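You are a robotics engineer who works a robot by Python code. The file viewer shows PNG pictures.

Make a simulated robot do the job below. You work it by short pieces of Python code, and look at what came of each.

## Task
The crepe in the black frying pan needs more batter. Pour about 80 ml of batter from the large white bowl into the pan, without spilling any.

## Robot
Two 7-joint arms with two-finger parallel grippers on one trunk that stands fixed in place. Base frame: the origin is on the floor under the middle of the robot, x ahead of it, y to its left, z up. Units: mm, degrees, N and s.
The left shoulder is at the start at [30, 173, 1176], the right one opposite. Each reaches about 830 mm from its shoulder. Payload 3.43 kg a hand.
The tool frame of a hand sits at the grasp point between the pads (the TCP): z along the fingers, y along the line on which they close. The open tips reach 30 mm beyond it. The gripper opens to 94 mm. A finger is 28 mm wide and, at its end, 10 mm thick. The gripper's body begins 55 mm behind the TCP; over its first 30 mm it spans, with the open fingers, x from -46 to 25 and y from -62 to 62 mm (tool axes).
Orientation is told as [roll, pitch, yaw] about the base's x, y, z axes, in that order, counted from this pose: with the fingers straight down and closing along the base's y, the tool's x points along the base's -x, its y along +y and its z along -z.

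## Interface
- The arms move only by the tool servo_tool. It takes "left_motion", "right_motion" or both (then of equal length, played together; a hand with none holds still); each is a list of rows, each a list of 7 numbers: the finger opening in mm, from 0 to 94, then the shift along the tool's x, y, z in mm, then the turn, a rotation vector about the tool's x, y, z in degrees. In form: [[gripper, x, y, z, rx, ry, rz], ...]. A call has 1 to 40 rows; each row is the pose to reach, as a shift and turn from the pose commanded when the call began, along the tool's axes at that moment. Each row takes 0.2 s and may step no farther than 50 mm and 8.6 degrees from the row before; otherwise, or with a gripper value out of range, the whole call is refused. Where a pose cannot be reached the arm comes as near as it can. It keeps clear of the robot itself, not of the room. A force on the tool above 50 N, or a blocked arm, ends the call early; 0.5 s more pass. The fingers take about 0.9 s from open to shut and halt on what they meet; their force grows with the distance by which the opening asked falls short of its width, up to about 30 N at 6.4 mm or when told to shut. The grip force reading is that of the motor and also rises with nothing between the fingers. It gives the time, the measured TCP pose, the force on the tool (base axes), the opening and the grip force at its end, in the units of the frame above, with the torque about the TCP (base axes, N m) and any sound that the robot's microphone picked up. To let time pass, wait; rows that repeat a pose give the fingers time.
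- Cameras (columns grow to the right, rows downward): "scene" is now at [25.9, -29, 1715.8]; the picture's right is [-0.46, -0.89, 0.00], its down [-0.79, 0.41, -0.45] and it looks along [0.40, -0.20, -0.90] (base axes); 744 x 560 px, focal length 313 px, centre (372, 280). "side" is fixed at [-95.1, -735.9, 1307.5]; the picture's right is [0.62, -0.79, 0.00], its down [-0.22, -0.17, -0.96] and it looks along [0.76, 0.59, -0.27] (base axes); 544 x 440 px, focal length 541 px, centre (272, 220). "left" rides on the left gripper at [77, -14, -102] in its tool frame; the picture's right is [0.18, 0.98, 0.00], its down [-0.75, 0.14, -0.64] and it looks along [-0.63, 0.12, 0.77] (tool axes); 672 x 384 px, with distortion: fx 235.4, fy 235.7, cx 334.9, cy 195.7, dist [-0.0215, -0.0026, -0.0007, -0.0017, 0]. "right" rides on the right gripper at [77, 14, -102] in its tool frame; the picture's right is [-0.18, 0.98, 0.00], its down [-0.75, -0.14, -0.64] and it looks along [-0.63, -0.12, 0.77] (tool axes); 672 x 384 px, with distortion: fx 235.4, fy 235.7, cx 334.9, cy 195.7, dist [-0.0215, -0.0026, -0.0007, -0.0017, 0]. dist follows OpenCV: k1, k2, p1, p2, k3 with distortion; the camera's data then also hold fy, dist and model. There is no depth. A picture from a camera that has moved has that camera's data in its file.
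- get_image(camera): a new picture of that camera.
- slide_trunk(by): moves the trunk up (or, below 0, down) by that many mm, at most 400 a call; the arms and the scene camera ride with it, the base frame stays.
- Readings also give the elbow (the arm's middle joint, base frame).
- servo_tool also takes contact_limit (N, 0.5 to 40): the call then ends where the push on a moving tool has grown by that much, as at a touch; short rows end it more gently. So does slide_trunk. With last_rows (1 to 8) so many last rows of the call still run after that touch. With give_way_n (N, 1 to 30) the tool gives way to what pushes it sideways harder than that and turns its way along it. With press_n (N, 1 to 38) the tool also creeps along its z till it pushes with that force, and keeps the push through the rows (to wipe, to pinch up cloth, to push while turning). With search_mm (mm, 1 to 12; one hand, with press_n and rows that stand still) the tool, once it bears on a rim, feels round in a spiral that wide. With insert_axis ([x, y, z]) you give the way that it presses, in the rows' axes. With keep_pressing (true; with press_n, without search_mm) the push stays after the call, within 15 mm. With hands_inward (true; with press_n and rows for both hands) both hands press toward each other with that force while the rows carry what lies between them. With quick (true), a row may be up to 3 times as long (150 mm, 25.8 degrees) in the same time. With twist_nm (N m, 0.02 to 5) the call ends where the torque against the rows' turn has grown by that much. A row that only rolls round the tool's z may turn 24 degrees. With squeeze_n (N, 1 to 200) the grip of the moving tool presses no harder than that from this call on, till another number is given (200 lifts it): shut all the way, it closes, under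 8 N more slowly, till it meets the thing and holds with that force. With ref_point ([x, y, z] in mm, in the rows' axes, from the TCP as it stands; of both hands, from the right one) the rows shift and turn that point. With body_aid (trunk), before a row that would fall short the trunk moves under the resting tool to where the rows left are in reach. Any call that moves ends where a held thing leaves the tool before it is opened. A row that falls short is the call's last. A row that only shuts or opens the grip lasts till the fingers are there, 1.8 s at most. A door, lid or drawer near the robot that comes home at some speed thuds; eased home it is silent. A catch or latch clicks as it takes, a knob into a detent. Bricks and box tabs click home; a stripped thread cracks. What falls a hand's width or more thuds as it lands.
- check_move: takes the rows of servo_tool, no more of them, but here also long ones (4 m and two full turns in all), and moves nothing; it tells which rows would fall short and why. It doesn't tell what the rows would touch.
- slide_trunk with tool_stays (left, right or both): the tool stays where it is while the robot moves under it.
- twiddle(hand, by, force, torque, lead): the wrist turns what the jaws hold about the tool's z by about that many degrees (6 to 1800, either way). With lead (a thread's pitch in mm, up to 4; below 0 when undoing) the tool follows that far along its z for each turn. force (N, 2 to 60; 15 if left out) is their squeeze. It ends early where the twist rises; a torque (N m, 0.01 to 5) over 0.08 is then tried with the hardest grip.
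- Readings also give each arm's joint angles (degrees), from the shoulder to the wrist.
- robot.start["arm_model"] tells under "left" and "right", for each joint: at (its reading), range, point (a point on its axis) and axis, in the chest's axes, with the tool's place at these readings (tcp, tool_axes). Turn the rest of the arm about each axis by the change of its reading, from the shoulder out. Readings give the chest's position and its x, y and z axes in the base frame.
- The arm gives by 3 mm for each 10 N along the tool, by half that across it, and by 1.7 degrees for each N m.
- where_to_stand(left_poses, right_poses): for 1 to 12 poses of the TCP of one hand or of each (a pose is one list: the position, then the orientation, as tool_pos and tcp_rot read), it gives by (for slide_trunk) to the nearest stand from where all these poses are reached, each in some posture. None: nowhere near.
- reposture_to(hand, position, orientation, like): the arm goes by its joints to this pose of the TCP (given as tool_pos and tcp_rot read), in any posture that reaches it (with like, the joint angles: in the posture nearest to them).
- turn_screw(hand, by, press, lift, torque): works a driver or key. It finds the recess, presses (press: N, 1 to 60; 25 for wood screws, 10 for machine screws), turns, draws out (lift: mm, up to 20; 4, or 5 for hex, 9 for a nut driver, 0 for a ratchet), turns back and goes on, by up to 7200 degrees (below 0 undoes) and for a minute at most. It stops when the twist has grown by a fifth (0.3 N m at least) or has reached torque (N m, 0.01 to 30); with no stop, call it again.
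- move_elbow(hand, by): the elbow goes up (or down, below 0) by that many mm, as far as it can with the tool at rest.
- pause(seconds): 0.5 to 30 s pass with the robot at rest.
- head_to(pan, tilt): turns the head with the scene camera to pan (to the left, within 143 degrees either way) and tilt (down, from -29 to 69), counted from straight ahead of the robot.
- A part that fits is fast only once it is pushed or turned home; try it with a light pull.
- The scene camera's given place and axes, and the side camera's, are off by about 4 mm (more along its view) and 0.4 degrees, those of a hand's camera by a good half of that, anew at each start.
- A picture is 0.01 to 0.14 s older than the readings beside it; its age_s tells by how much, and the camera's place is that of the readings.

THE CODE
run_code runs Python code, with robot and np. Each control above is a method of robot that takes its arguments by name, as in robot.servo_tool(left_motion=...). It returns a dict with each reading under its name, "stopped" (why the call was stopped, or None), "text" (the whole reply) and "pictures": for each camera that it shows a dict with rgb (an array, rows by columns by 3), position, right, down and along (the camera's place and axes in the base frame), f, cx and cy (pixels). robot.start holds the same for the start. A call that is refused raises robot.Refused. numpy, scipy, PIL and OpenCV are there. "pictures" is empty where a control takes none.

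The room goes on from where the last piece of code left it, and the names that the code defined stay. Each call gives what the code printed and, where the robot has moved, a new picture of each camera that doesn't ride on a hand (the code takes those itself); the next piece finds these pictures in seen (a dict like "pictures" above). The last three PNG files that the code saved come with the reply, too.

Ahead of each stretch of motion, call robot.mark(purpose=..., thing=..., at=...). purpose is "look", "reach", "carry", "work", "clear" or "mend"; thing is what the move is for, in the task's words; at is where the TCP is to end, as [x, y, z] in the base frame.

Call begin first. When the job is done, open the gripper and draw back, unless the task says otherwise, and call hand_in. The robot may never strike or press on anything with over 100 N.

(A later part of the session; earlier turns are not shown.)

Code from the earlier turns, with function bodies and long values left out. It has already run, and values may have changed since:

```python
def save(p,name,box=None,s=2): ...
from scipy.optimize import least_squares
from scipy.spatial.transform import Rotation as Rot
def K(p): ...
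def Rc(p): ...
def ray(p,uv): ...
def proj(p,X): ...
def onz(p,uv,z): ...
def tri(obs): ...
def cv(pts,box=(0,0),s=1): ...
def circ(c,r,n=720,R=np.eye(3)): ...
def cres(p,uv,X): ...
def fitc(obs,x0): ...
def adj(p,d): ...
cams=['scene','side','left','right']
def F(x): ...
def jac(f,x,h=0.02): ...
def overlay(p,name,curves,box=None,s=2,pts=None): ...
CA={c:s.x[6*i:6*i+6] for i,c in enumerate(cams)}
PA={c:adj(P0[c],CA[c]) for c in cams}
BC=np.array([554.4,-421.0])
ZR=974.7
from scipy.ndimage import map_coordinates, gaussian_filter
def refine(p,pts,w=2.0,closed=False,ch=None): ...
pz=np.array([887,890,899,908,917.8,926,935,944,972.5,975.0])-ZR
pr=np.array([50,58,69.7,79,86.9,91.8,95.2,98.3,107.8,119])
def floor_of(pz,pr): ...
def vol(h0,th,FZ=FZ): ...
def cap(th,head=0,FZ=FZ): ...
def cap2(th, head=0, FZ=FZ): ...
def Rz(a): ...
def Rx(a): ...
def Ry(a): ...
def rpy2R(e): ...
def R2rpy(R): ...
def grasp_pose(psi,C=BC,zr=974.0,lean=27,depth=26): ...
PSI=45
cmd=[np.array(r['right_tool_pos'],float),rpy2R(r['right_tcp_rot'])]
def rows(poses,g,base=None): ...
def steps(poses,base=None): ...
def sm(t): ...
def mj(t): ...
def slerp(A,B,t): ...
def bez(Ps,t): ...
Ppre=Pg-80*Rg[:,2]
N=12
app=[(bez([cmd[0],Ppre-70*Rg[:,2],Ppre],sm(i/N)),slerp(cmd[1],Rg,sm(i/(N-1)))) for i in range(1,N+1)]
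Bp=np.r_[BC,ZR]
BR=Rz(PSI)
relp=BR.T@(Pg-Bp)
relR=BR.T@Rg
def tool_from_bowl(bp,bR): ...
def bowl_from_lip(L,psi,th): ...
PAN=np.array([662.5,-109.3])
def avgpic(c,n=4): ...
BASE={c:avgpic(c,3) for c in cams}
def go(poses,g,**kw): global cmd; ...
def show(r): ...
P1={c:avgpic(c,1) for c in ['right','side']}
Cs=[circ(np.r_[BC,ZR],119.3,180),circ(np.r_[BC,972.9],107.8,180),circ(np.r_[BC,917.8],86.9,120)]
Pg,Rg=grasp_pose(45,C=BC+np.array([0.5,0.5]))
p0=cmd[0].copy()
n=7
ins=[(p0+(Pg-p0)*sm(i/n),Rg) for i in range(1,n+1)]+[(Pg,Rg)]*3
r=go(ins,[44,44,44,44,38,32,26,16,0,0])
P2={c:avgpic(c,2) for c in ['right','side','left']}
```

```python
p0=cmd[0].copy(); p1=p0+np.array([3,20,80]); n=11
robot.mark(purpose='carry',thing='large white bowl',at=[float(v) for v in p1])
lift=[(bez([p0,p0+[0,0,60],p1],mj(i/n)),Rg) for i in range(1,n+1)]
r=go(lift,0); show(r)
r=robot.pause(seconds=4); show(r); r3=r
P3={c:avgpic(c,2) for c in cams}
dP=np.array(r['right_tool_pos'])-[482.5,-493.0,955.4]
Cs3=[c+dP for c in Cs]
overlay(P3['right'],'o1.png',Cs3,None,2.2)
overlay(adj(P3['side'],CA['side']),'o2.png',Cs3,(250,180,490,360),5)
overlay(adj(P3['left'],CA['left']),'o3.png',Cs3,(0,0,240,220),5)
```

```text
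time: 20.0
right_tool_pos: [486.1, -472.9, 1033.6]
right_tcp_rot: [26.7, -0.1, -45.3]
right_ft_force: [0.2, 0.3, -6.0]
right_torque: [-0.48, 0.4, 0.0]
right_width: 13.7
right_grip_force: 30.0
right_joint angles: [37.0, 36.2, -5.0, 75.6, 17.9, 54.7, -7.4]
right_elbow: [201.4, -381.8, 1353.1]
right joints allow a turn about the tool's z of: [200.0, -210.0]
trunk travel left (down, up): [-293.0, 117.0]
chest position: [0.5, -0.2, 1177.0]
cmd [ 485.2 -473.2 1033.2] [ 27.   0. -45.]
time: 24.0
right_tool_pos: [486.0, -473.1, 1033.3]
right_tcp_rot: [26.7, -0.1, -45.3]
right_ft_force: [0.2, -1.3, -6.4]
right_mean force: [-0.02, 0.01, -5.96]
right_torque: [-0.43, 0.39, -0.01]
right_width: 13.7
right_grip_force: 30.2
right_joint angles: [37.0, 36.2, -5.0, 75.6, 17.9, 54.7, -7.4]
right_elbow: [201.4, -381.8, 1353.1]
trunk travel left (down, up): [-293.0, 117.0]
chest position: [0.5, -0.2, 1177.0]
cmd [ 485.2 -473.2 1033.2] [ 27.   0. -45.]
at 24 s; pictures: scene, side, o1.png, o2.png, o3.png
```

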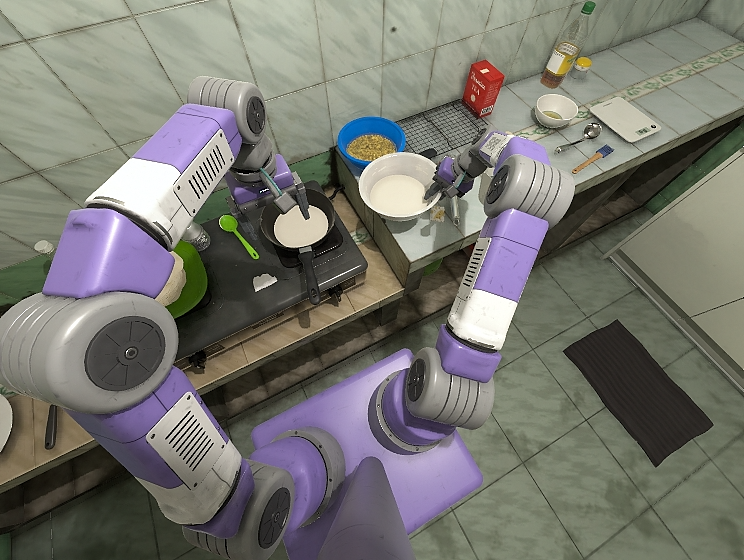

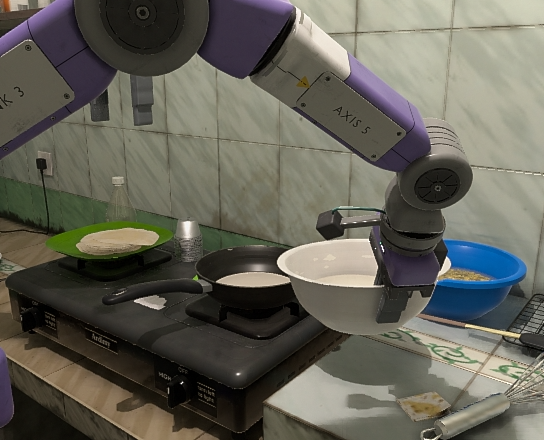

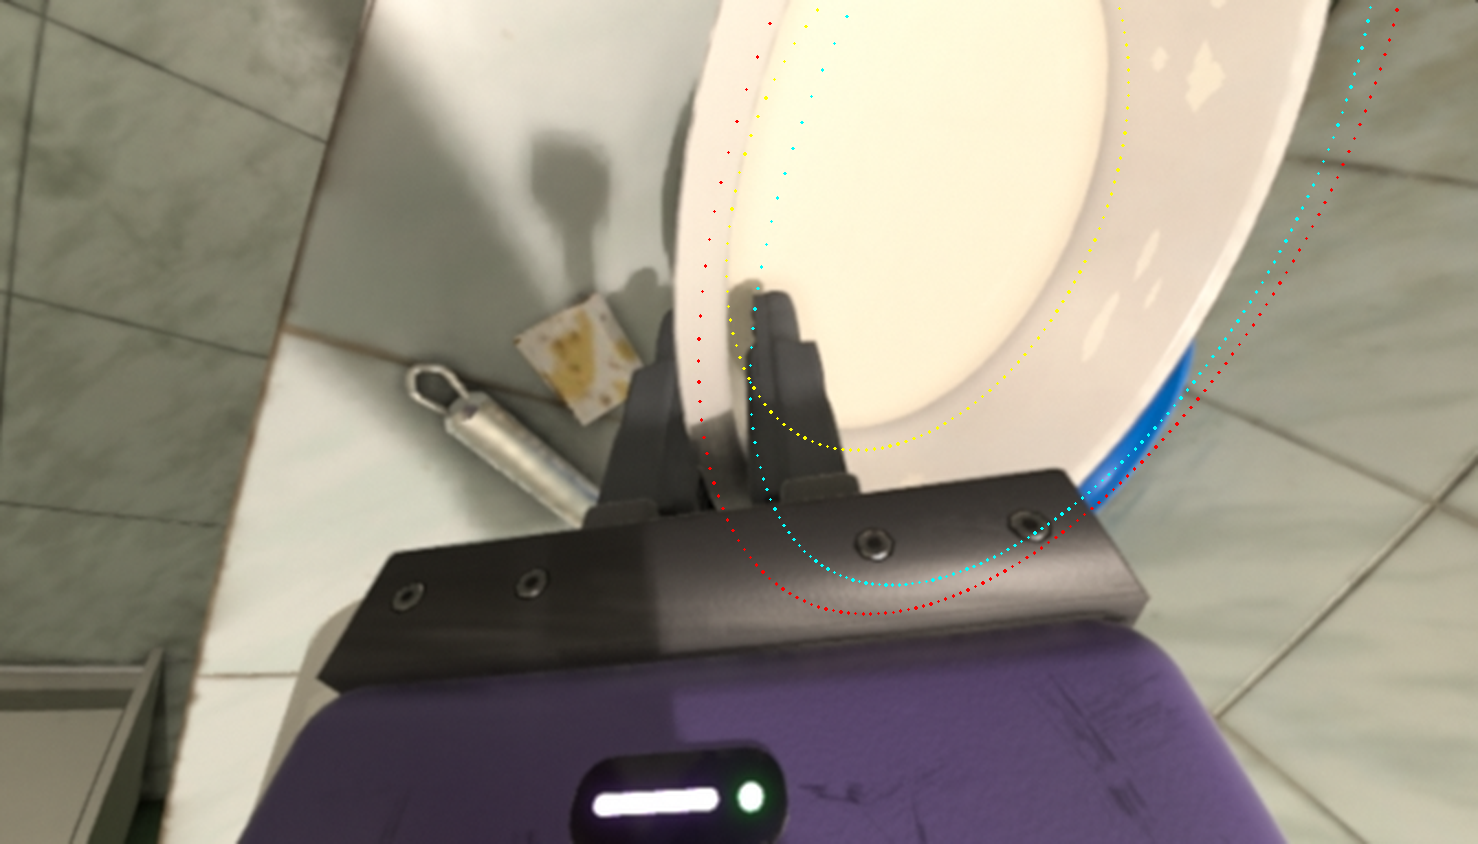

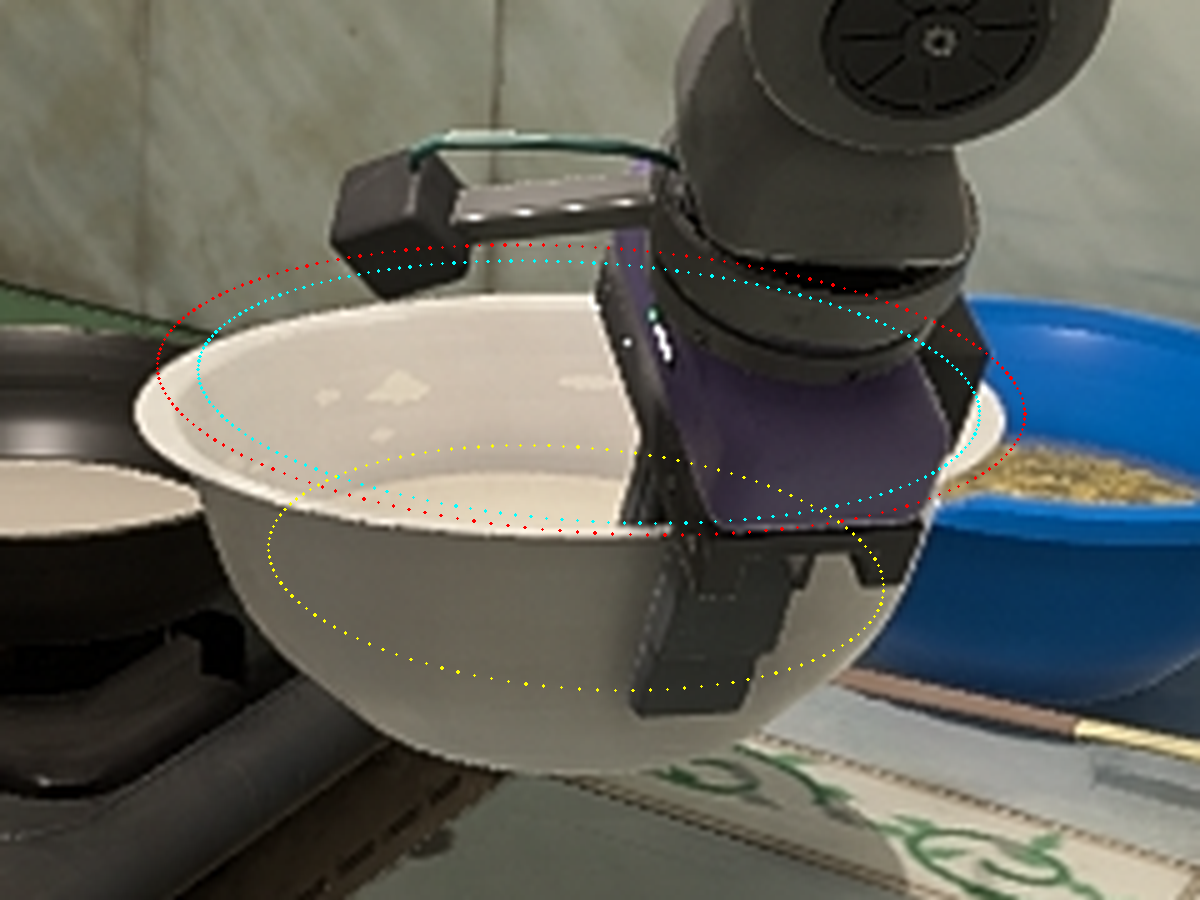

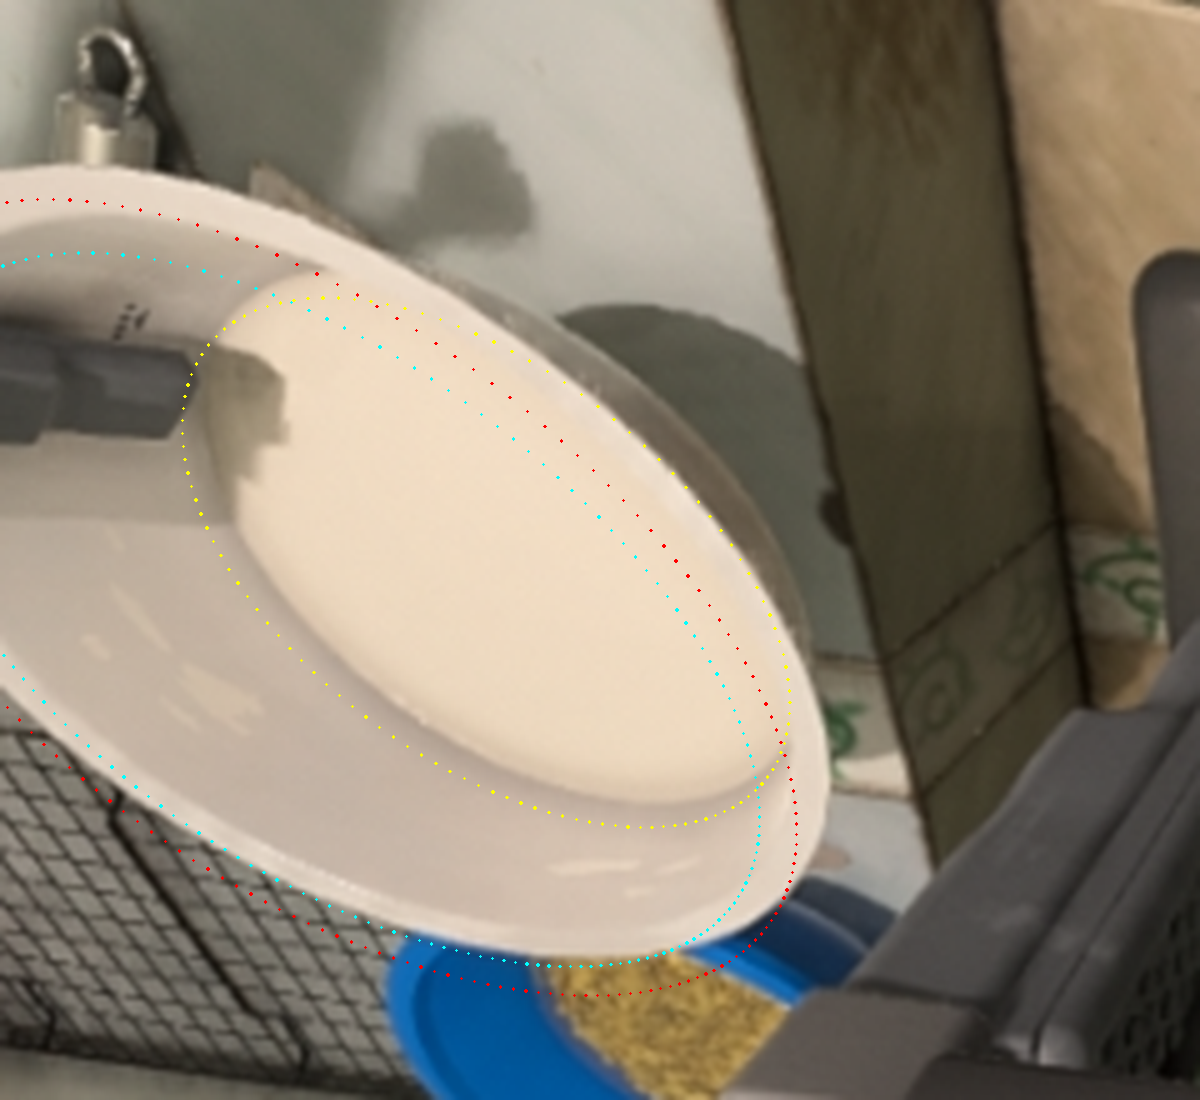

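```python
def nR(a,b): return Rot.from_rotvec(np.radians([a,b,0])).as_matrix()
def fitrim(obs,x0):
    f=lambda x: np.concatenate([cres(p,uv,circ(x[:3],119.3,360,nR(x[3],x[4]))) for p,uv in obs])
    s=least_squares(f,x0,jac=lambda x:jac(f,x),loss='soft_l1',f_scale=.5)
    x=s.x
    return x,[float(np.round(np.sqrt(np.mean(cres(p,uv,circ(x[:3],119.3,360,nR(x[3],x[4])))**2)),2)) for p,uv in obs]
def A(P,c): return P[c] if c=='right' else adj(P[c],CA[c])
o={'right':cv([(722,5),(700,80),(683,170),(673,270),(677,360),(690,430)],(0,0),2.2),
'right2':cv([(1330,5),(1312,80),(1285,160),(1240,260),(1190,342),(1140,412),(1090,468)],(0,0),2.2),
'side':cv([(590,294),(500,294),(420,298),(300,315),(200,345),(150,378),(134,412),(150,448),(195,478)],(250,180),5),
'side2':cv([(985,382),(1002,402),(1004,425),(990,452),(960,477)],(250,180),5),
'left':cv([(20,168),(100,165),(200,180),(330,228),(420,277),(520,350),(620,435),(720,535),(790,630),(828,760),(805,860),(740,925),(640,955),(520,955),(400,928),(280,880),(150,805),(20,705)],(0,0),5)}
obs=[(A(P3,k.rstrip('2')),refine(P3[k.rstrip('2')],v,1.5)) for k,v in o.items()]
x3,e=fitrim(obs,[555,-400,1045,-3,3]); print(np.round(x3,2),e)
n=nR(*x3[3:])[:,2]; print('tilt',np.degrees(np.arccos(n[2])),'toward',np.degrees(np.arctan2(n[1],n[0])))
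for i in range(3):
    r=robot.pause(seconds=5); print(r['right_mean force'],r['left_mean force'],r['right_tool_pos'],r['right_tcp_rot'],r['right_width'])
P4={c:avgpic(c,2) for c in cams}; r4=r
obs=[(A(P4,k.rstrip('2')),refine(P4[k.rstrip('2')],v,2)) for k,v in o.items()]
x4,e=fitrim(obs,x3); print(np.round(x4,2),e)
Cs4=[circ(x4[:3],119.3,180,nR(*x4[3:]))]
overlay(P4['right'],'o1.png',Cs4,None,2.2)
overlay(A(P4,'scene'),'o2.png',Cs4,(240,120,470,280),5)
```

```text
[ 551.04 -398.28 1045.     -4.09    1.91] [0.38, 0.64, 0.09, 0.28, 0.33]
tilt 4.517083006189151 toward 64.93878833860272
[0.06, -0.04, -6.25] [0.07, -0.11, 0.06] [486.0, -473.1, 1033.3] [26.7, -0.1, -45.3] 13.7
[0.1, -0.02, -6.07] [-0.01, 0.04, 0.15] [486.0, -473.1, 1033.3] [26.7, -0.1, -45.3] 13.7
[0.06, -0.02, -6.17] [-0.15, 0.05, 0.12] [486.0, -473.1, 1033.3] [26.7, -0.1, -45.3] 13.7
[ 551.01 -398.13 1044.86   -4.16    1.85] [0.42, 0.56, 0.85, 0.28, 0.3]
at 39 s; pictures: scene, side, o1.png, o2.png
```

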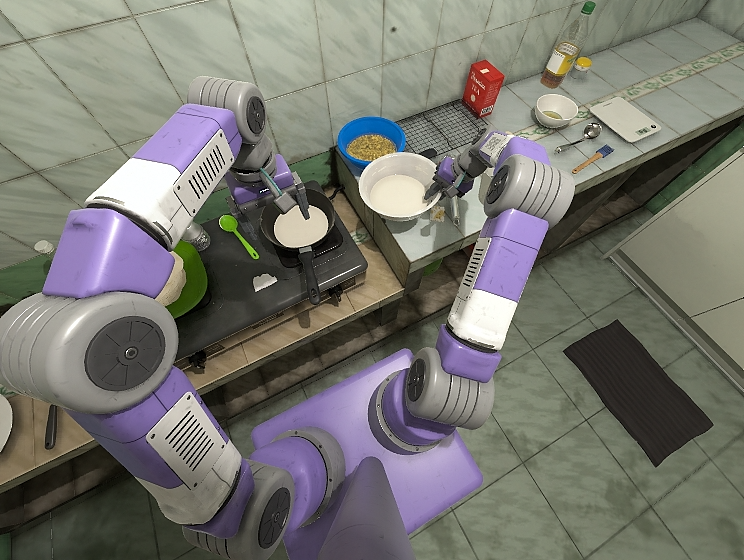

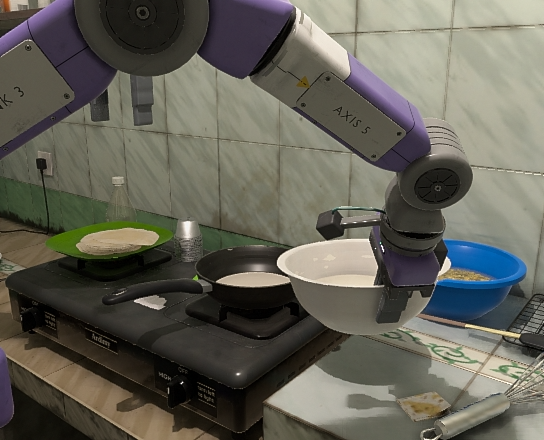

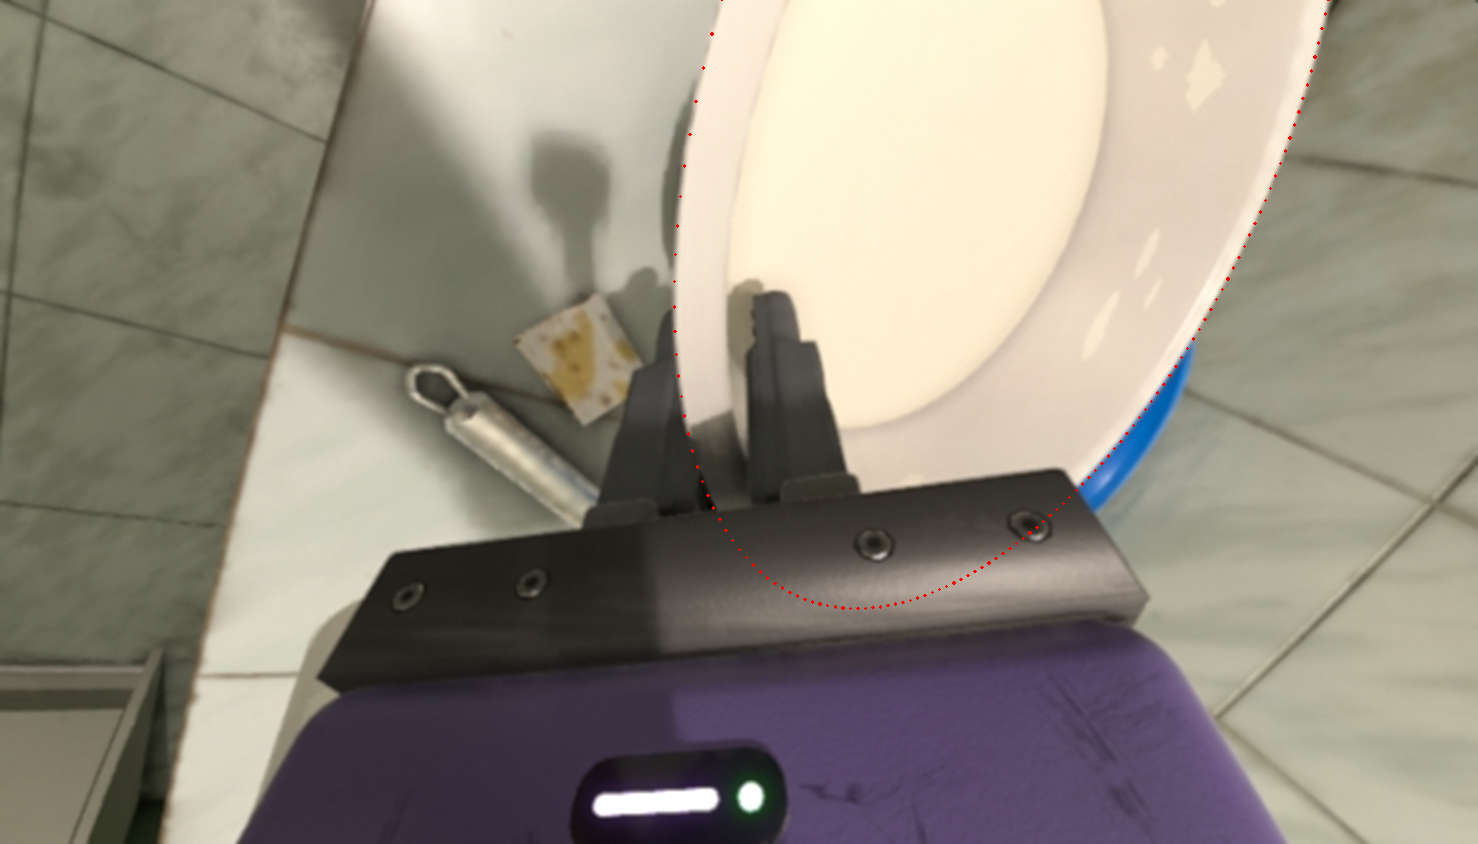

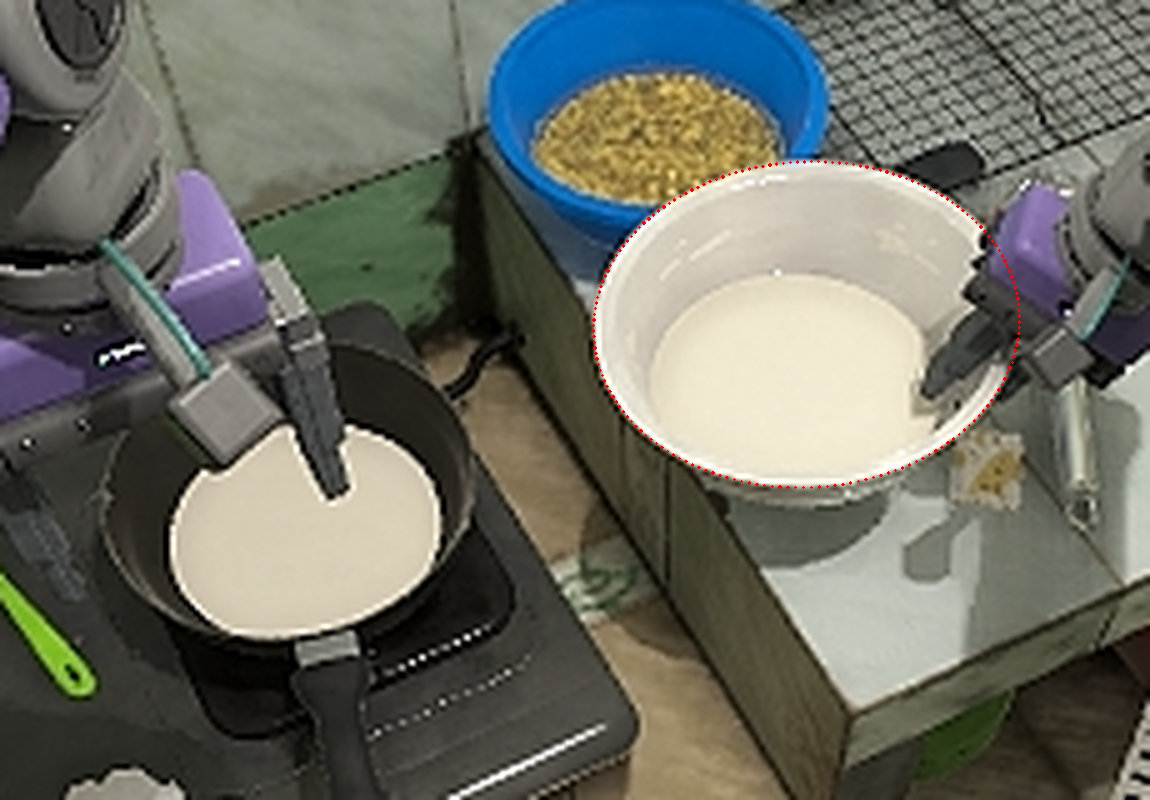

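```python
def bowlR(x,tp):
    n=nR(*x[3:])[:,2]; d=x[:3]-tp; d-=n*(d@n); d/=np.linalg.norm(d); return np.c_[d,np.cross(n,d),n]
bR4=bowlR(x4,np.array(r4['right_tool_pos'])); bp4=x4[:3].copy()
print(Rot.from_matrix(bR4).as_euler('ZYX',degrees=True))
relp=bR4.T@(cmd[0]-bp4); relR=bR4.T@cmd[1]
def bowl_from_tool(p,R): bR=R@relR.T; return p-bR@relp,bR
oz=np.array([884,884,884,890,899,908,917,926,935,944,958,971,974])-ZR; orr=np.array([15,35,55,63.5,73,82,90,94.5,97.5,100.4,105,110,119.3])
oi=np.linspace(0,len(oz)-1,40); OUT=np.concatenate([circ([0,0,np.interp(i,range(len(oz)),oz)],np.interp(i,range(len(oz)),orr),120) for i in oi])
from scipy.spatial import cKDTree
OBS={'pan':circ([662.1,-109.6,938],115.4,360),'handle':np.concatenate([np.linspace([546,-85+d,940],[480,-71+d,962],30) for d in (-16,0,16)]+[np.linspace([480,-71+d,962],[365,-45+d,962],40) for d in (-16,0,16)]),'blue':circ([818,-445,977],120,200)}
TR={k:cKDTree(v) for k,v in OBS.items()}
def clear(bp,bR): X=bp+OUT@bR.T; return {k:round(float(t.query(X)[0].min())) for k,t in TR.items()},round(X[:,2].min())
PSI2=52; u2=Rz(PSI2)[:,0]
LIP=np.r_[PAN,0]-12*u2
for th,z in [(15,1025),(20,1015),(25,1003),(30,995),(33,990),(36,988),(40,985)]:
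    print(th,z,clear(*bowl_from_lip(LIP+[0,0,z],PSI2,th)))
e0=Rot.from_matrix(bR4).as_euler('ZYX',degrees=True); L0=bp4+bR4@[119.3,0,0]; L1=LIP+[0,0,1004]
n=28; car=[]
for i in range(1,n+1):
    t=i/n; a=mj(t/0.7); b=mj((t-0.3)/0.7)
    bR=Rot.from_euler('ZYX',[e0[0]+(PSI2-e0[0])*a,e0[1]+(25-e0[1])*b,e0[2]*(1-a)],degrees=True).as_matrix()
    L=L0+(L1-L0)*a; L[2]=L0[2]+(1052-L0[2])*mj(t/0.35)+(L1[2]-1052)*b
    bp=L-bR@[119.3,0,0]; car.append(tool_from_bowl(bp,bR))
    if i%2==0: print(i,np.round(L),clear(bp,bR))
print(steps(car)); print(robot.check_move(right_motion=rows(car,0))['text'])
```

```text
[48.81313355  4.34613101 -1.34474103]
15 1025 ({'pan': 19, 'handle': 57, 'blue': 121}, 955)
20 1015 ({'pan': 17, 'handle': 55, 'blue': 121}, 952)
25 1003 ({'pan': 12, 'handle': 52, 'blue': 121}, 948)
30 995 ({'pan': 12, 'handle': 52, 'blue': 122}, 949)
33 990 ({'pan': 11, 'handle': 51, 'blue': 122}, 949)
36 988 ({'pan': 14, 'handle': 53, 'blue': 124}, 952)
40 985 ({'pan': 18, 'handle': 54, 'blue': 126}, 956)
2 [ 630. -307. 1037.] ({'pan': 114, 'handle': 201, 'blue': 60}, 951)
4 [ 631. -297. 1041.] ({'pan': 108, 'handle': 195, 'blue': 62}, 956)
6 [ 634. -276. 1047.] ({'pan': 94, 'handle': 182, 'blue': 66}, 962)
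8 [ 638. -246. 1051.] ({'pan': 75, 'handle': 159, 'blue': 73}, 966)
10 [ 643. -210. 1052.] ({'pan': 53, 'handle': 129, 'blue': 83}, 967)
12 [ 647. -175. 1050.] ({'pan': 34, 'handle': 101, 'blue': 95}, 966)
14 [ 651. -146. 1045.] ({'pan': 26, 'handle': 79, 'blue': 108}, 964)
16 [ 654. -128. 1038.] ({'pan': 24, 'handle': 66, 'blue': 117}, 961)
18 [ 655. -120. 1029.] ({'pan': 22, 'handle': 60, 'blue': 121}, 957)
20 [ 655. -119. 1020.] ({'pan': 19, 'handle': 57, 'blue': 121}, 954)
22 [ 655. -119. 1012.] ({'pan': 16, 'handle': 55, 'blue': 121}, 952)
24 [ 655. -119. 1007.] ({'pan': 14, 'handle': 54, 'blue': 121}, 950)
26 [ 655. -119. 1004.] ({'pan': 13, 'handle': 53, 'blue': 121}, 949)
28 [ 655. -119. 1004.] ({'pan': 13, 'handle': 53, 'blue': 121}, 949)
(np.float64(17.69272706624809), np.float64(1.968749084339788))
every row is in reach
at 39 s; pictures: scene, side
```

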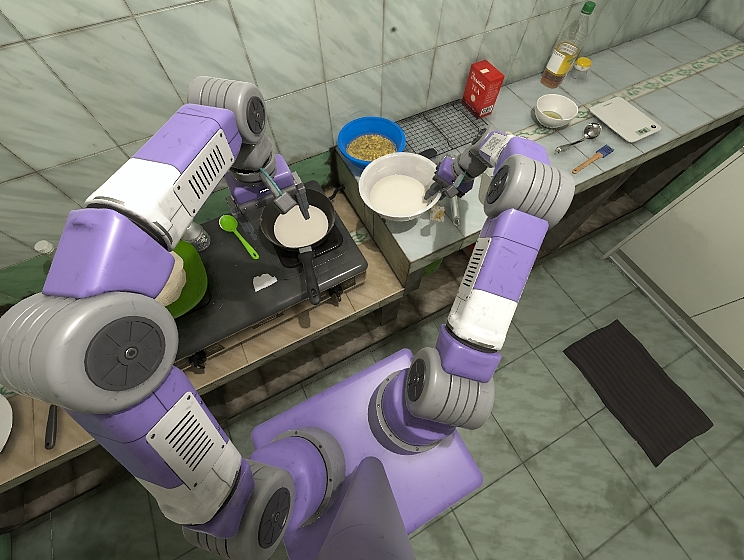

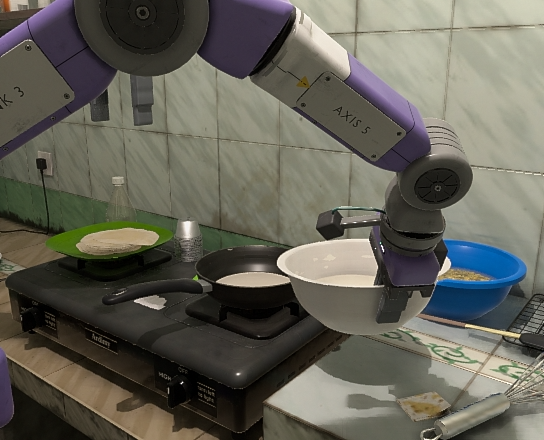

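```python
L1=LIP+[0,0,1013]; car=[]
for i in range(1,n+1):
    t=i/n; a=mj(t/0.7); b=mj((t-0.3)/0.7)
    bR=Rot.from_euler('ZYX',[e0[0]+(PSI2-e0[0])*a,e0[1]+(24-e0[1])*b,e0[2]*(1-a)],degrees=True).as_matrix()
    L=L0+(L1-L0)*a; L[2]=L0[2]+(1056-L0[2])*mj(t/0.35)+(L1[2]-1056)*b
    bp=L-bR@[119.3,0,0]; car.append(tool_from_bowl(bp,bR))
robot.mark(purpose='carry',thing='large white bowl to the black frying pan',at=[float(v) for v in car[-1][0]])
r=go(car,0)
r=robot.pause(seconds=5); show(r); r5=r
P5={c:avgpic(c,2) for c in cams}
bp,bR=bowl_from_tool(*cmd)
Cs5=[circ(bp,119.3,180,bR),circ([662.1,-109.6,938],115.4,90)]
overlay(P5['right'],'o1.png',Cs5,None,2.2)
overlay(A(P5,'left'),'o2.png',Cs5,(0,0,380,260),4)
overlay(A(P5,'side'),'o3.png',Cs5,(150,140,400,330),5)
```

```text
time: 50.1
right_tool_pos: [527.3, -281.7, 1084.7]
right_tcp_rot: [7.1, -0.3, -42.3]
right_ft_force: [-0.3, -0.2, -6.1]
right_mean force: [0.07, -0.14, -6.13]
right_torque: [-0.47, 0.4, 0.03]
right_width: 13.7
right_grip_force: 29.7
right_joint angles: [-1.6, 33.7, -16.6, 84.2, -5.4, 55.2, 32.5]
right_elbow: [238.9, -262.7, 1408.1]
trunk travel left (down, up): [-293.0, 117.0]
chest position: [0.6, -0.1, 1177.0]
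cmd [ 527.3 -281.4 1084.2] [  7.3   -0.06 -42.14]
at 50 s; pictures: scene, side, o1.png, o2.png, o3.png
```

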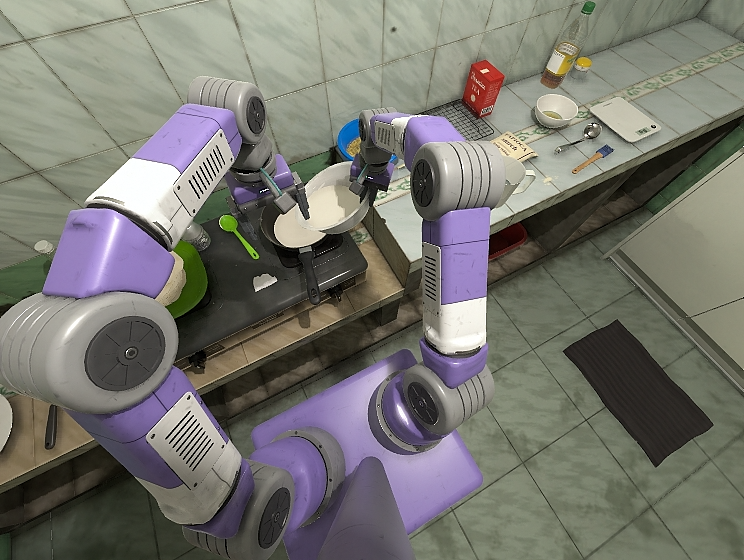

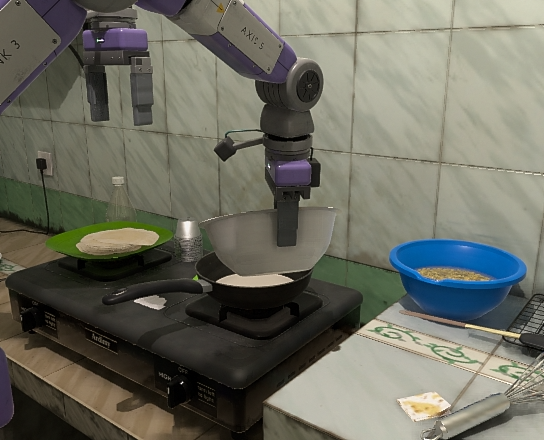

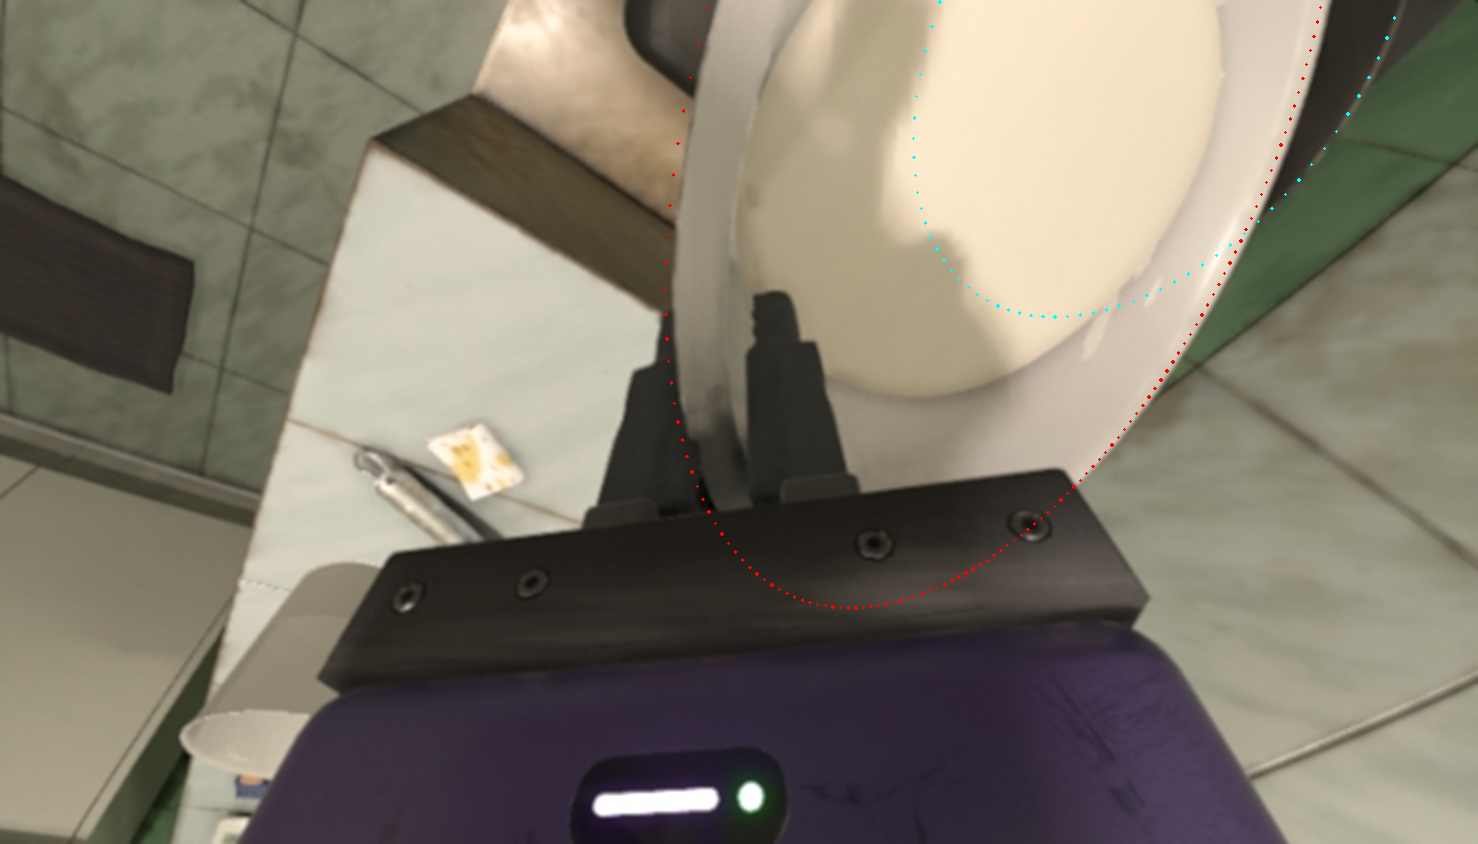

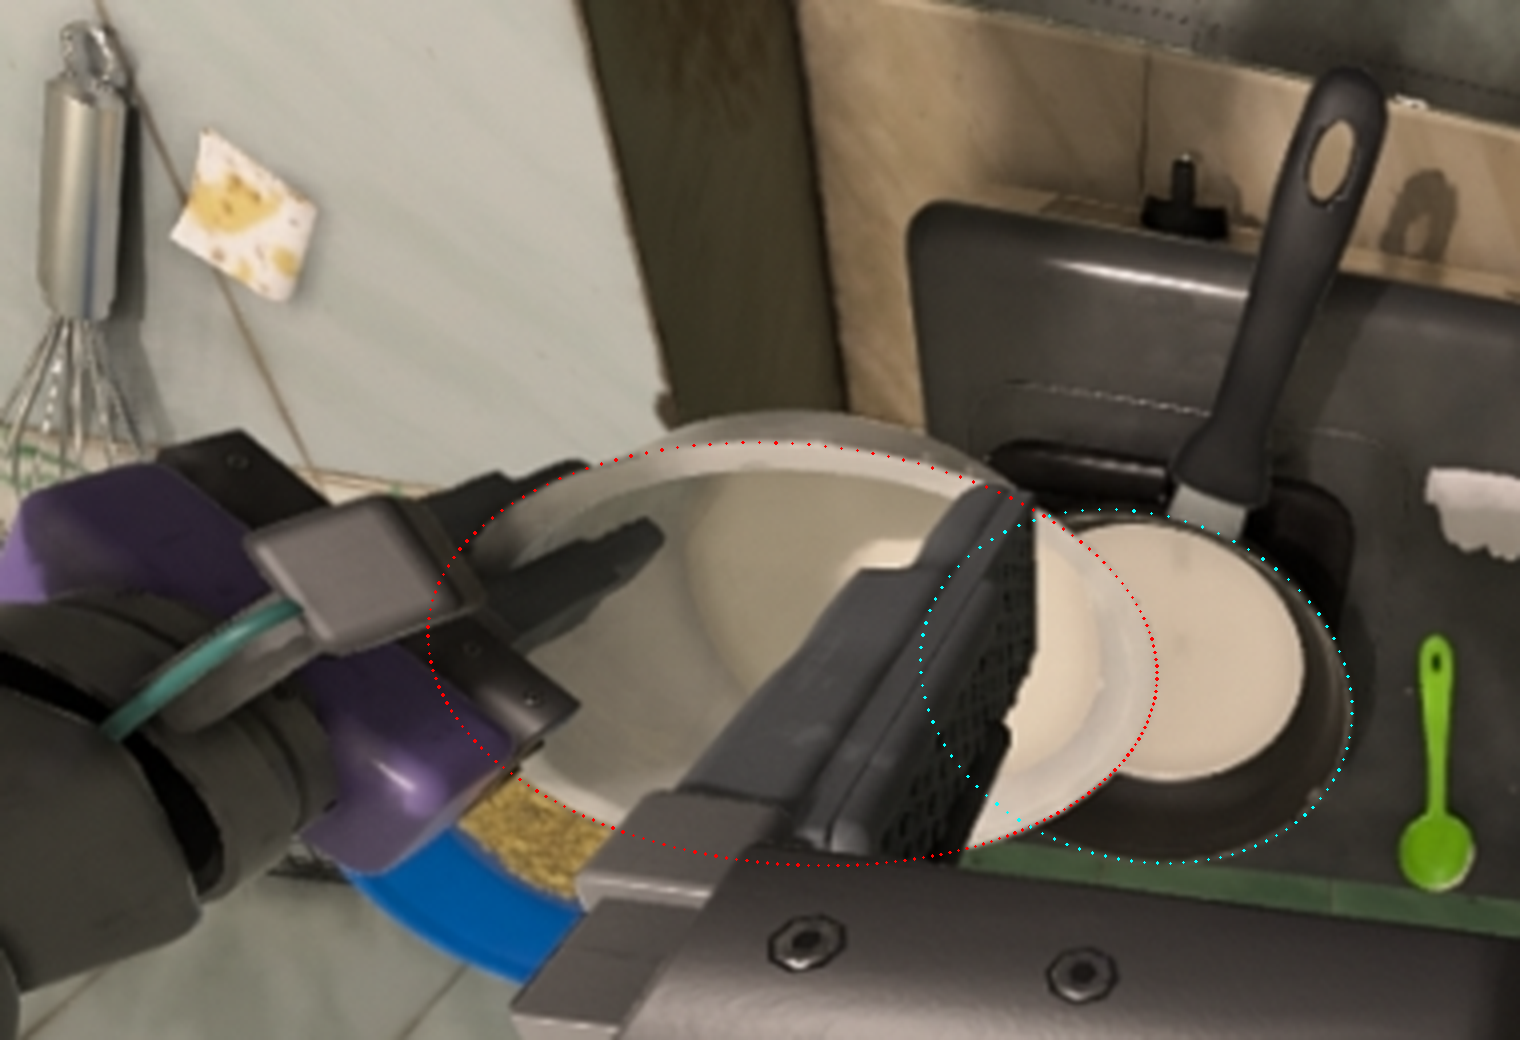

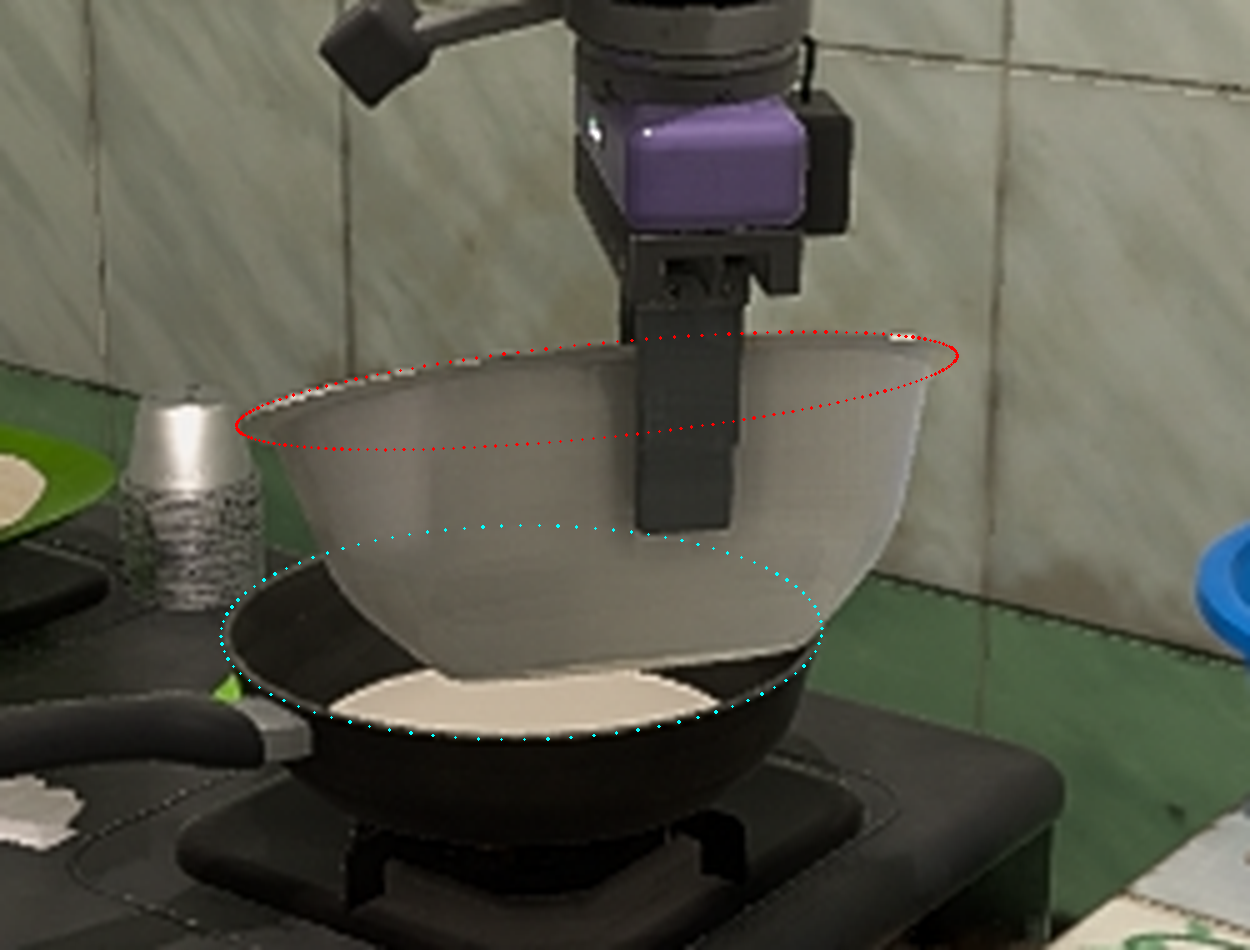

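```python
def edge_on(p,X,boxes,w=2.5,ch=None,step=1):
    q=proj(p,X); out=[]
    qr=refine(p,q,w,ch=ch)
    for u,v in zip(q[::step],qr[::step]):
        if any(b[0]<u[0]<b[2] and b[1]<u[1]<b[3] for b in boxes): out.append(v)
    return np.array(out)
X=circ(bp,119.3,120,bR)
ob5=[(P5['right'],edge_on(P5['right'],X,[(495,3,672,215),(290,50,330,135)],4)),
 (A(P5,'left'),edge_on(A(P5,'left'),X,[(262,125,300,205),(246,195,270,215),(130,190,152,210),(160,100,238,122)])),
 (A(P5,'side'),cv([(238,422),(280,398),(345,380),(465,357),(620,341),(760,333),(900,333),(950,345),(957,355)],(150,140),5))]
rv=np.degrees(Rot.from_matrix(Rz(52)@Ry(24)@Rz(-52)).as_rotvec())
x5,e=fitrim(ob5,np.r_[bp,rv[:2]]); print(np.round(x5,2),e,bp,rv)
bR5=bowlR(x5,np.array(r5['right_tool_pos'])); print(Rot.from_matrix(bR5).as_euler('ZYX',degrees=True))
def inframe(p,bp,bR):
    q=dict(p); q['position']=bR.T@(p['position']-bp)
    for k in ['right','down','along']: q[k]=bR.T@p[k]
    return q
ps=inframe(A(P5,'side'),x5[:3],bR5)
sl=cv([(272,445),(290,480),(305,520),(328,562),(352,600),(390,635),(420,660),(445,678)],(150,140),5)
sr=cv([(925,382),(920,430),(912,480),(900,520),(880,562),(850,598),(825,628),(808,645)],(150,140),5)
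sl=refine(ps,sl,1.5); sr=refine(ps,sr,1.5)
def dens(a): return np.concatenate([np.linspace(u,v,8) for u,v in zip(a,a[1:])])
for z in range(-86,-4,5): print(z,[round(np.linalg.norm(onz(ps,dens(s_),z)[:,:2],axis=1).min(),1) for s_ in (sl,sr)])
bt=refine(ps,cv([(470,680),(520,678),(580,673),(680,663),(740,655),(780,650)],(150,140),5),1.5)
for z in (-80,-82,-84,-86,-88): print(z,np.round(cres(ps,bt,circ([0,0,z],64)),1))
def hit(p,uv,pz,pr):
    d=ray(p,uv); t=np.arange(60,700,0.1); out=[]
    for di in d:
        X=p['position']+t[:,None]*di; r_=np.hypot(X[:,0],X[:,1])
        ins=(X[:,2]>np.interp(r_,pr,pz))&(X[:,2]<0.5)&(r_<119.3)
        k=np.where(ins)[0]; out.append(X[k[-1]] if len(k) else [np.nan]*3)
    return np.array(out)
yel=lambda g:(g[...,0]+g[...,1]-2*g[...,2])/(g.sum(2)+1)*300
lq=refine(P5['right'],cv([(1216,10),(1222,50),(1218,110),(1195,180),(1160,238),(1110,298),(1050,352),(990,385),(930,396),(870,390),(835,378)],(0,0),2.2),2.5,ch=yel)
H=hit(inframe(P5['right'],x5[:3],bR5),lq,pz,pr); print(np.round(np.c_[H,(H@bR5.T)[:,2]],1))
lq=cv([(700,485),(690,540),(700,610),(740,685),(1060,565),(1090,615),(1098,660),(1075,730),(1030,765)],(0,0),4)
H=hit(inframe(A(P5,'left'),x5[:3],bR5),lq,pz,pr); print(np.round(np.c_[H,(H@bR5.T)[:,2]],1))
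lq=refine(P4['right'],cv([(1102,10),(1108,60),(1102,140),(1082,220),(1040,300),(980,372),(920,412),(870,427)],(0,0),2.2),2.5,ch=yel)
H=hit(inframe(P4['right'],x4[:3],bR4),lq,pz,pr); print(np.round(np.c_[H,(H@bR4.T)[:,2]],1))
```

```text
[ 588.42 -204.46 1062.25  -18.38   14.49] [1.18, 0.94, 0.37] [ 588.01359731 -204.63824784 1061.52368152] [-1.89122581e+01  1.47758754e+01  1.43303314e-15]
[ 5.16403141e+01  2.34069368e+01 -4.12904883e-02]
-86 [np.float64(62.2), np.float64(64.3)]
-81 [np.float64(68.2), np.float64(68.9)]
-76 [np.float64(73.4), np.float64(74.1)]
-71 [np.float64(80.3), np.float64(80.9)]
-66 [np.float64(83.3), np.float64(84.8)]
-61 [np.float64(87.6), np.float64(88.8)]
-56 [np.float64(90.7), np.float64(92.4)]
-51 [np.float64(93.5), np.float64(94.8)]
-46 [np.float64(95.2), np.float64(96.4)]
-41 [np.float64(97.1), np.float64(98.5)]
-36 [np.float64(99.0), np.float64(100.2)]
-31 [np.float64(100.3), np.float64(102.2)]
-26 [np.float64(102.3), np.float64(103.6)]
-21 [np.float64(104.3), np.float64(104.8)]
-16 [np.float64(105.9), np.float64(106.4)]
-11 [np.float64(107.7), np.float64(108.4)]
-6 [np.float64(110.4), np.float64(110.5)]
-80 [-5.7 -6.1 -6.1 -6.  -6.3 -5.9]
-82 [-4.6 -5.  -5.  -4.9 -5.1 -4.7]
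-84 [-3.4 -3.8 -3.8 -3.8 -4.  -3.6]
-86 [-2.2 -2.7 -2.7 -2.6 -2.8 -2.4]
-88 [-1.1 -1.5 -1.5 -1.5 -1.7 -1.2]
[[ 93.6  38.4 -22.  -57.4]
 [ 98.5  26.5 -19.3 -56.8]
 [102.1   7.9 -18.1 -57.2]
 [101.2 -15.4 -18.6 -57.2]
 [ 94.5 -36.3 -21.7 -57.5]
 [ 80.1 -58.2 -28.4 -57.8]
 [ 57.3 -77.1 -37.1 -56.7]
 [ 32.4 -86.1 -48.1 -57. ]
 [  6.9 -84.2 -59.9 -57.6]
 [-18.2 -71.9 -71.3 -58.2]
 [-31.3 -59.7 -77.4 -58.6]]
[[-58.7   1.7 -84.1 -53.9]
 [-50.4 -27.2 -84.9 -57.9]
 [-34.  -56.4 -78.6 -58.6]
 [ -7.  -79.4 -65.8 -57.6]
 [ 55.2  68.3 -55.3 -72.8]
 [ 70.3  65.8 -36.6 -61.5]
 [ 84.4  52.  -28.3 -59.5]
 [100.4  13.9 -21.2 -59.4]
 [ 99.5 -19.2 -21.6 -59.3]]
[[ 80.4  43.5 -49.3 -56.3]
 [ 87.6  27.1 -48.9 -56. ]
 [ 91.1  -0.8 -49.8 -56.5]
 [ 85.6 -30.5 -50.3 -55.9]
 [ 66.2 -59.7 -52.9 -56.4]
 [ 32.1 -81.7 -55.4 -55.8]
 [ -2.8 -85.5 -58.5 -56.1]
 [-30.1 -78.6 -60.3 -55.9]]
at 50 s; pictures: none, as the robot has not moved
```

```python
pz=np.array([-87.5,-84,-76,-66.7,-56.9,-48.7,-39.7,-30.7,-2.2,0.3])
pr=np.array([54,60,70.2,79.5,87.2,92,95.4,98.5,107.8,119]); FZ=floor_of(pz,pr)
CB4=inframe(P4['right'],x4[:3],bR4); CB5=inframe(P5['right'],x5[:3],bR5)
print(CB4['position'],CB5['position'],CB4['along'],CB5['along'])
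CB=CB5
def upv(p): return Rc(CB).T@(Rc(p)@np.array([0,0,1.]))
def contour(up,h,angs):
    out=[]; rr=np.arange(0,108,0.05); zz=np.interp(rr,pr,pz)
    for a in np.radians(angs):
        X=np.c_[rr*np.cos(a),rr*np.sin(a),zz]; k=np.where(X@up<h)[0]; out.append(X[k[-1]])
    return np.array(out)
def gauge(p,V0=500,w=5,angs=np.arange(-96,-24,4.),verbose=False):
    up=upv(p); th=np.degrees(np.arccos(up[2]))
    from scipy.optimize import brentq
    h=brentq(lambda h:vol(h/up[2],th,FZ)-V0,-90,-30)
    for ww in (w,2.5):
        q=refine(p,proj(CB,contour(up,h,angs)),ww,ch=lambda g:gaussian_filter(yel(g),0.7))
        hs=hit(CB,q,pz,pr)@up; h=np.median(hs); h=hs[np.abs(hs-h)<1.2].mean()
    if verbose: print(np.round(hs,1))
    rq=refine(p,o['right2'][1:-1],3)
    return dict(th=round(th,2),h=round(h,2),V=round(vol(h/up[2],th,FZ),1),free_in=round(np.array([107.8,0,-2.2])@up-h,1),free_out=round(np.array([119,0,0])@up-h,1),rimshift=round(float(np.median(cres(CB,rq,circ([0,0,0],119.3)))),2))
for P in (P3,P4,P5): print({k:float(v) for k,v in gauge(P['right'],verbose=True).items()})
def panlevel(ps_,pl):
    out=[]
    for p,c,angs in ((ps_,'side',np.r_[np.arange(-15,3,3.)]),(ps_,'side',np.arange(78,98,3.)),(pl,'left',np.arange(30,150,8.))):
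        pa=adj(p,CA[c]); a=np.radians(angs); X=np.c_[663.6+87.5*np.cos(a),-108.6+87.5*np.sin(a),0*a+889]
        q=refine(p,proj(pa,X),2.8)
        out.append(round(float(np.median(np.linalg.norm(onz(pa,q,887.9)[:,:2]-[663.6,-108.6],axis=1))),2))
    return out
for P in (BASE,P3,P5): print(panlevel(P['side'],P['left']))
for th in range(27,38): print(th,round(cap(th,0,FZ)),round(cap2(th,0,FZ)))
```

```text
[-134.22259762   78.36452334   76.74672866] [-133.17334553   77.13887756   77.36236781] [ 0.24754299 -0.63135287 -0.73492995] [ 0.24791264 -0.63282165 -0.73349501]
[-56.2 -56.5 -56.2 -56.6 -55.9 -56.8 -56.  -56.8 -56.1 -55.5 -55.9 -56.
 -56.1 -55.7 -55.7 -56.6 -55.7 -55.9]
{'th': 4.13, 'h': -56.11, 'V': 539.5, 'free_in': 46.5, 'free_out': 47.9, 'rimshift': -0.2}
[-56.5 -56.3 -56.5 -56.  -56.2 -55.9 -56.5 -57.7 -56.  -55.8 -56.4 -56.6
 -56.  -55.9 -56.  -56.  -56.  -56.9]
{'th': 4.19, 'h': -56.2, 'V': 537.3, 'free_in': 46.6, 'free_out': 48.0, 'rimshift': -0.32}
[-59.  -59.6 -58.3 -57.3 -57.1 -57.3 -57.5 -57.  -56.6 -56.9 -57.2 -57.2
 -57.1 -57.3 -57.4 -57.9 -58.  -58.1]
{'th': 23.42, 'h': -57.39, 'V': 509.3, 'free_in': 12.6, 'free_out': 10.1, 'rimshift': -0.02}
[85.78, 85.59, 86.08]
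[91.71, 85.59, 86.07]
[85.65, 85.59, 86.08]
27 598 671
28 554 629
29 512 589
30 472 551
31 435 515
32 400 481
33 367 449
34 336 418
35 307 389
36 280 362
37 255 337
at 50 s; pictures: none, as the robot has not moved
```

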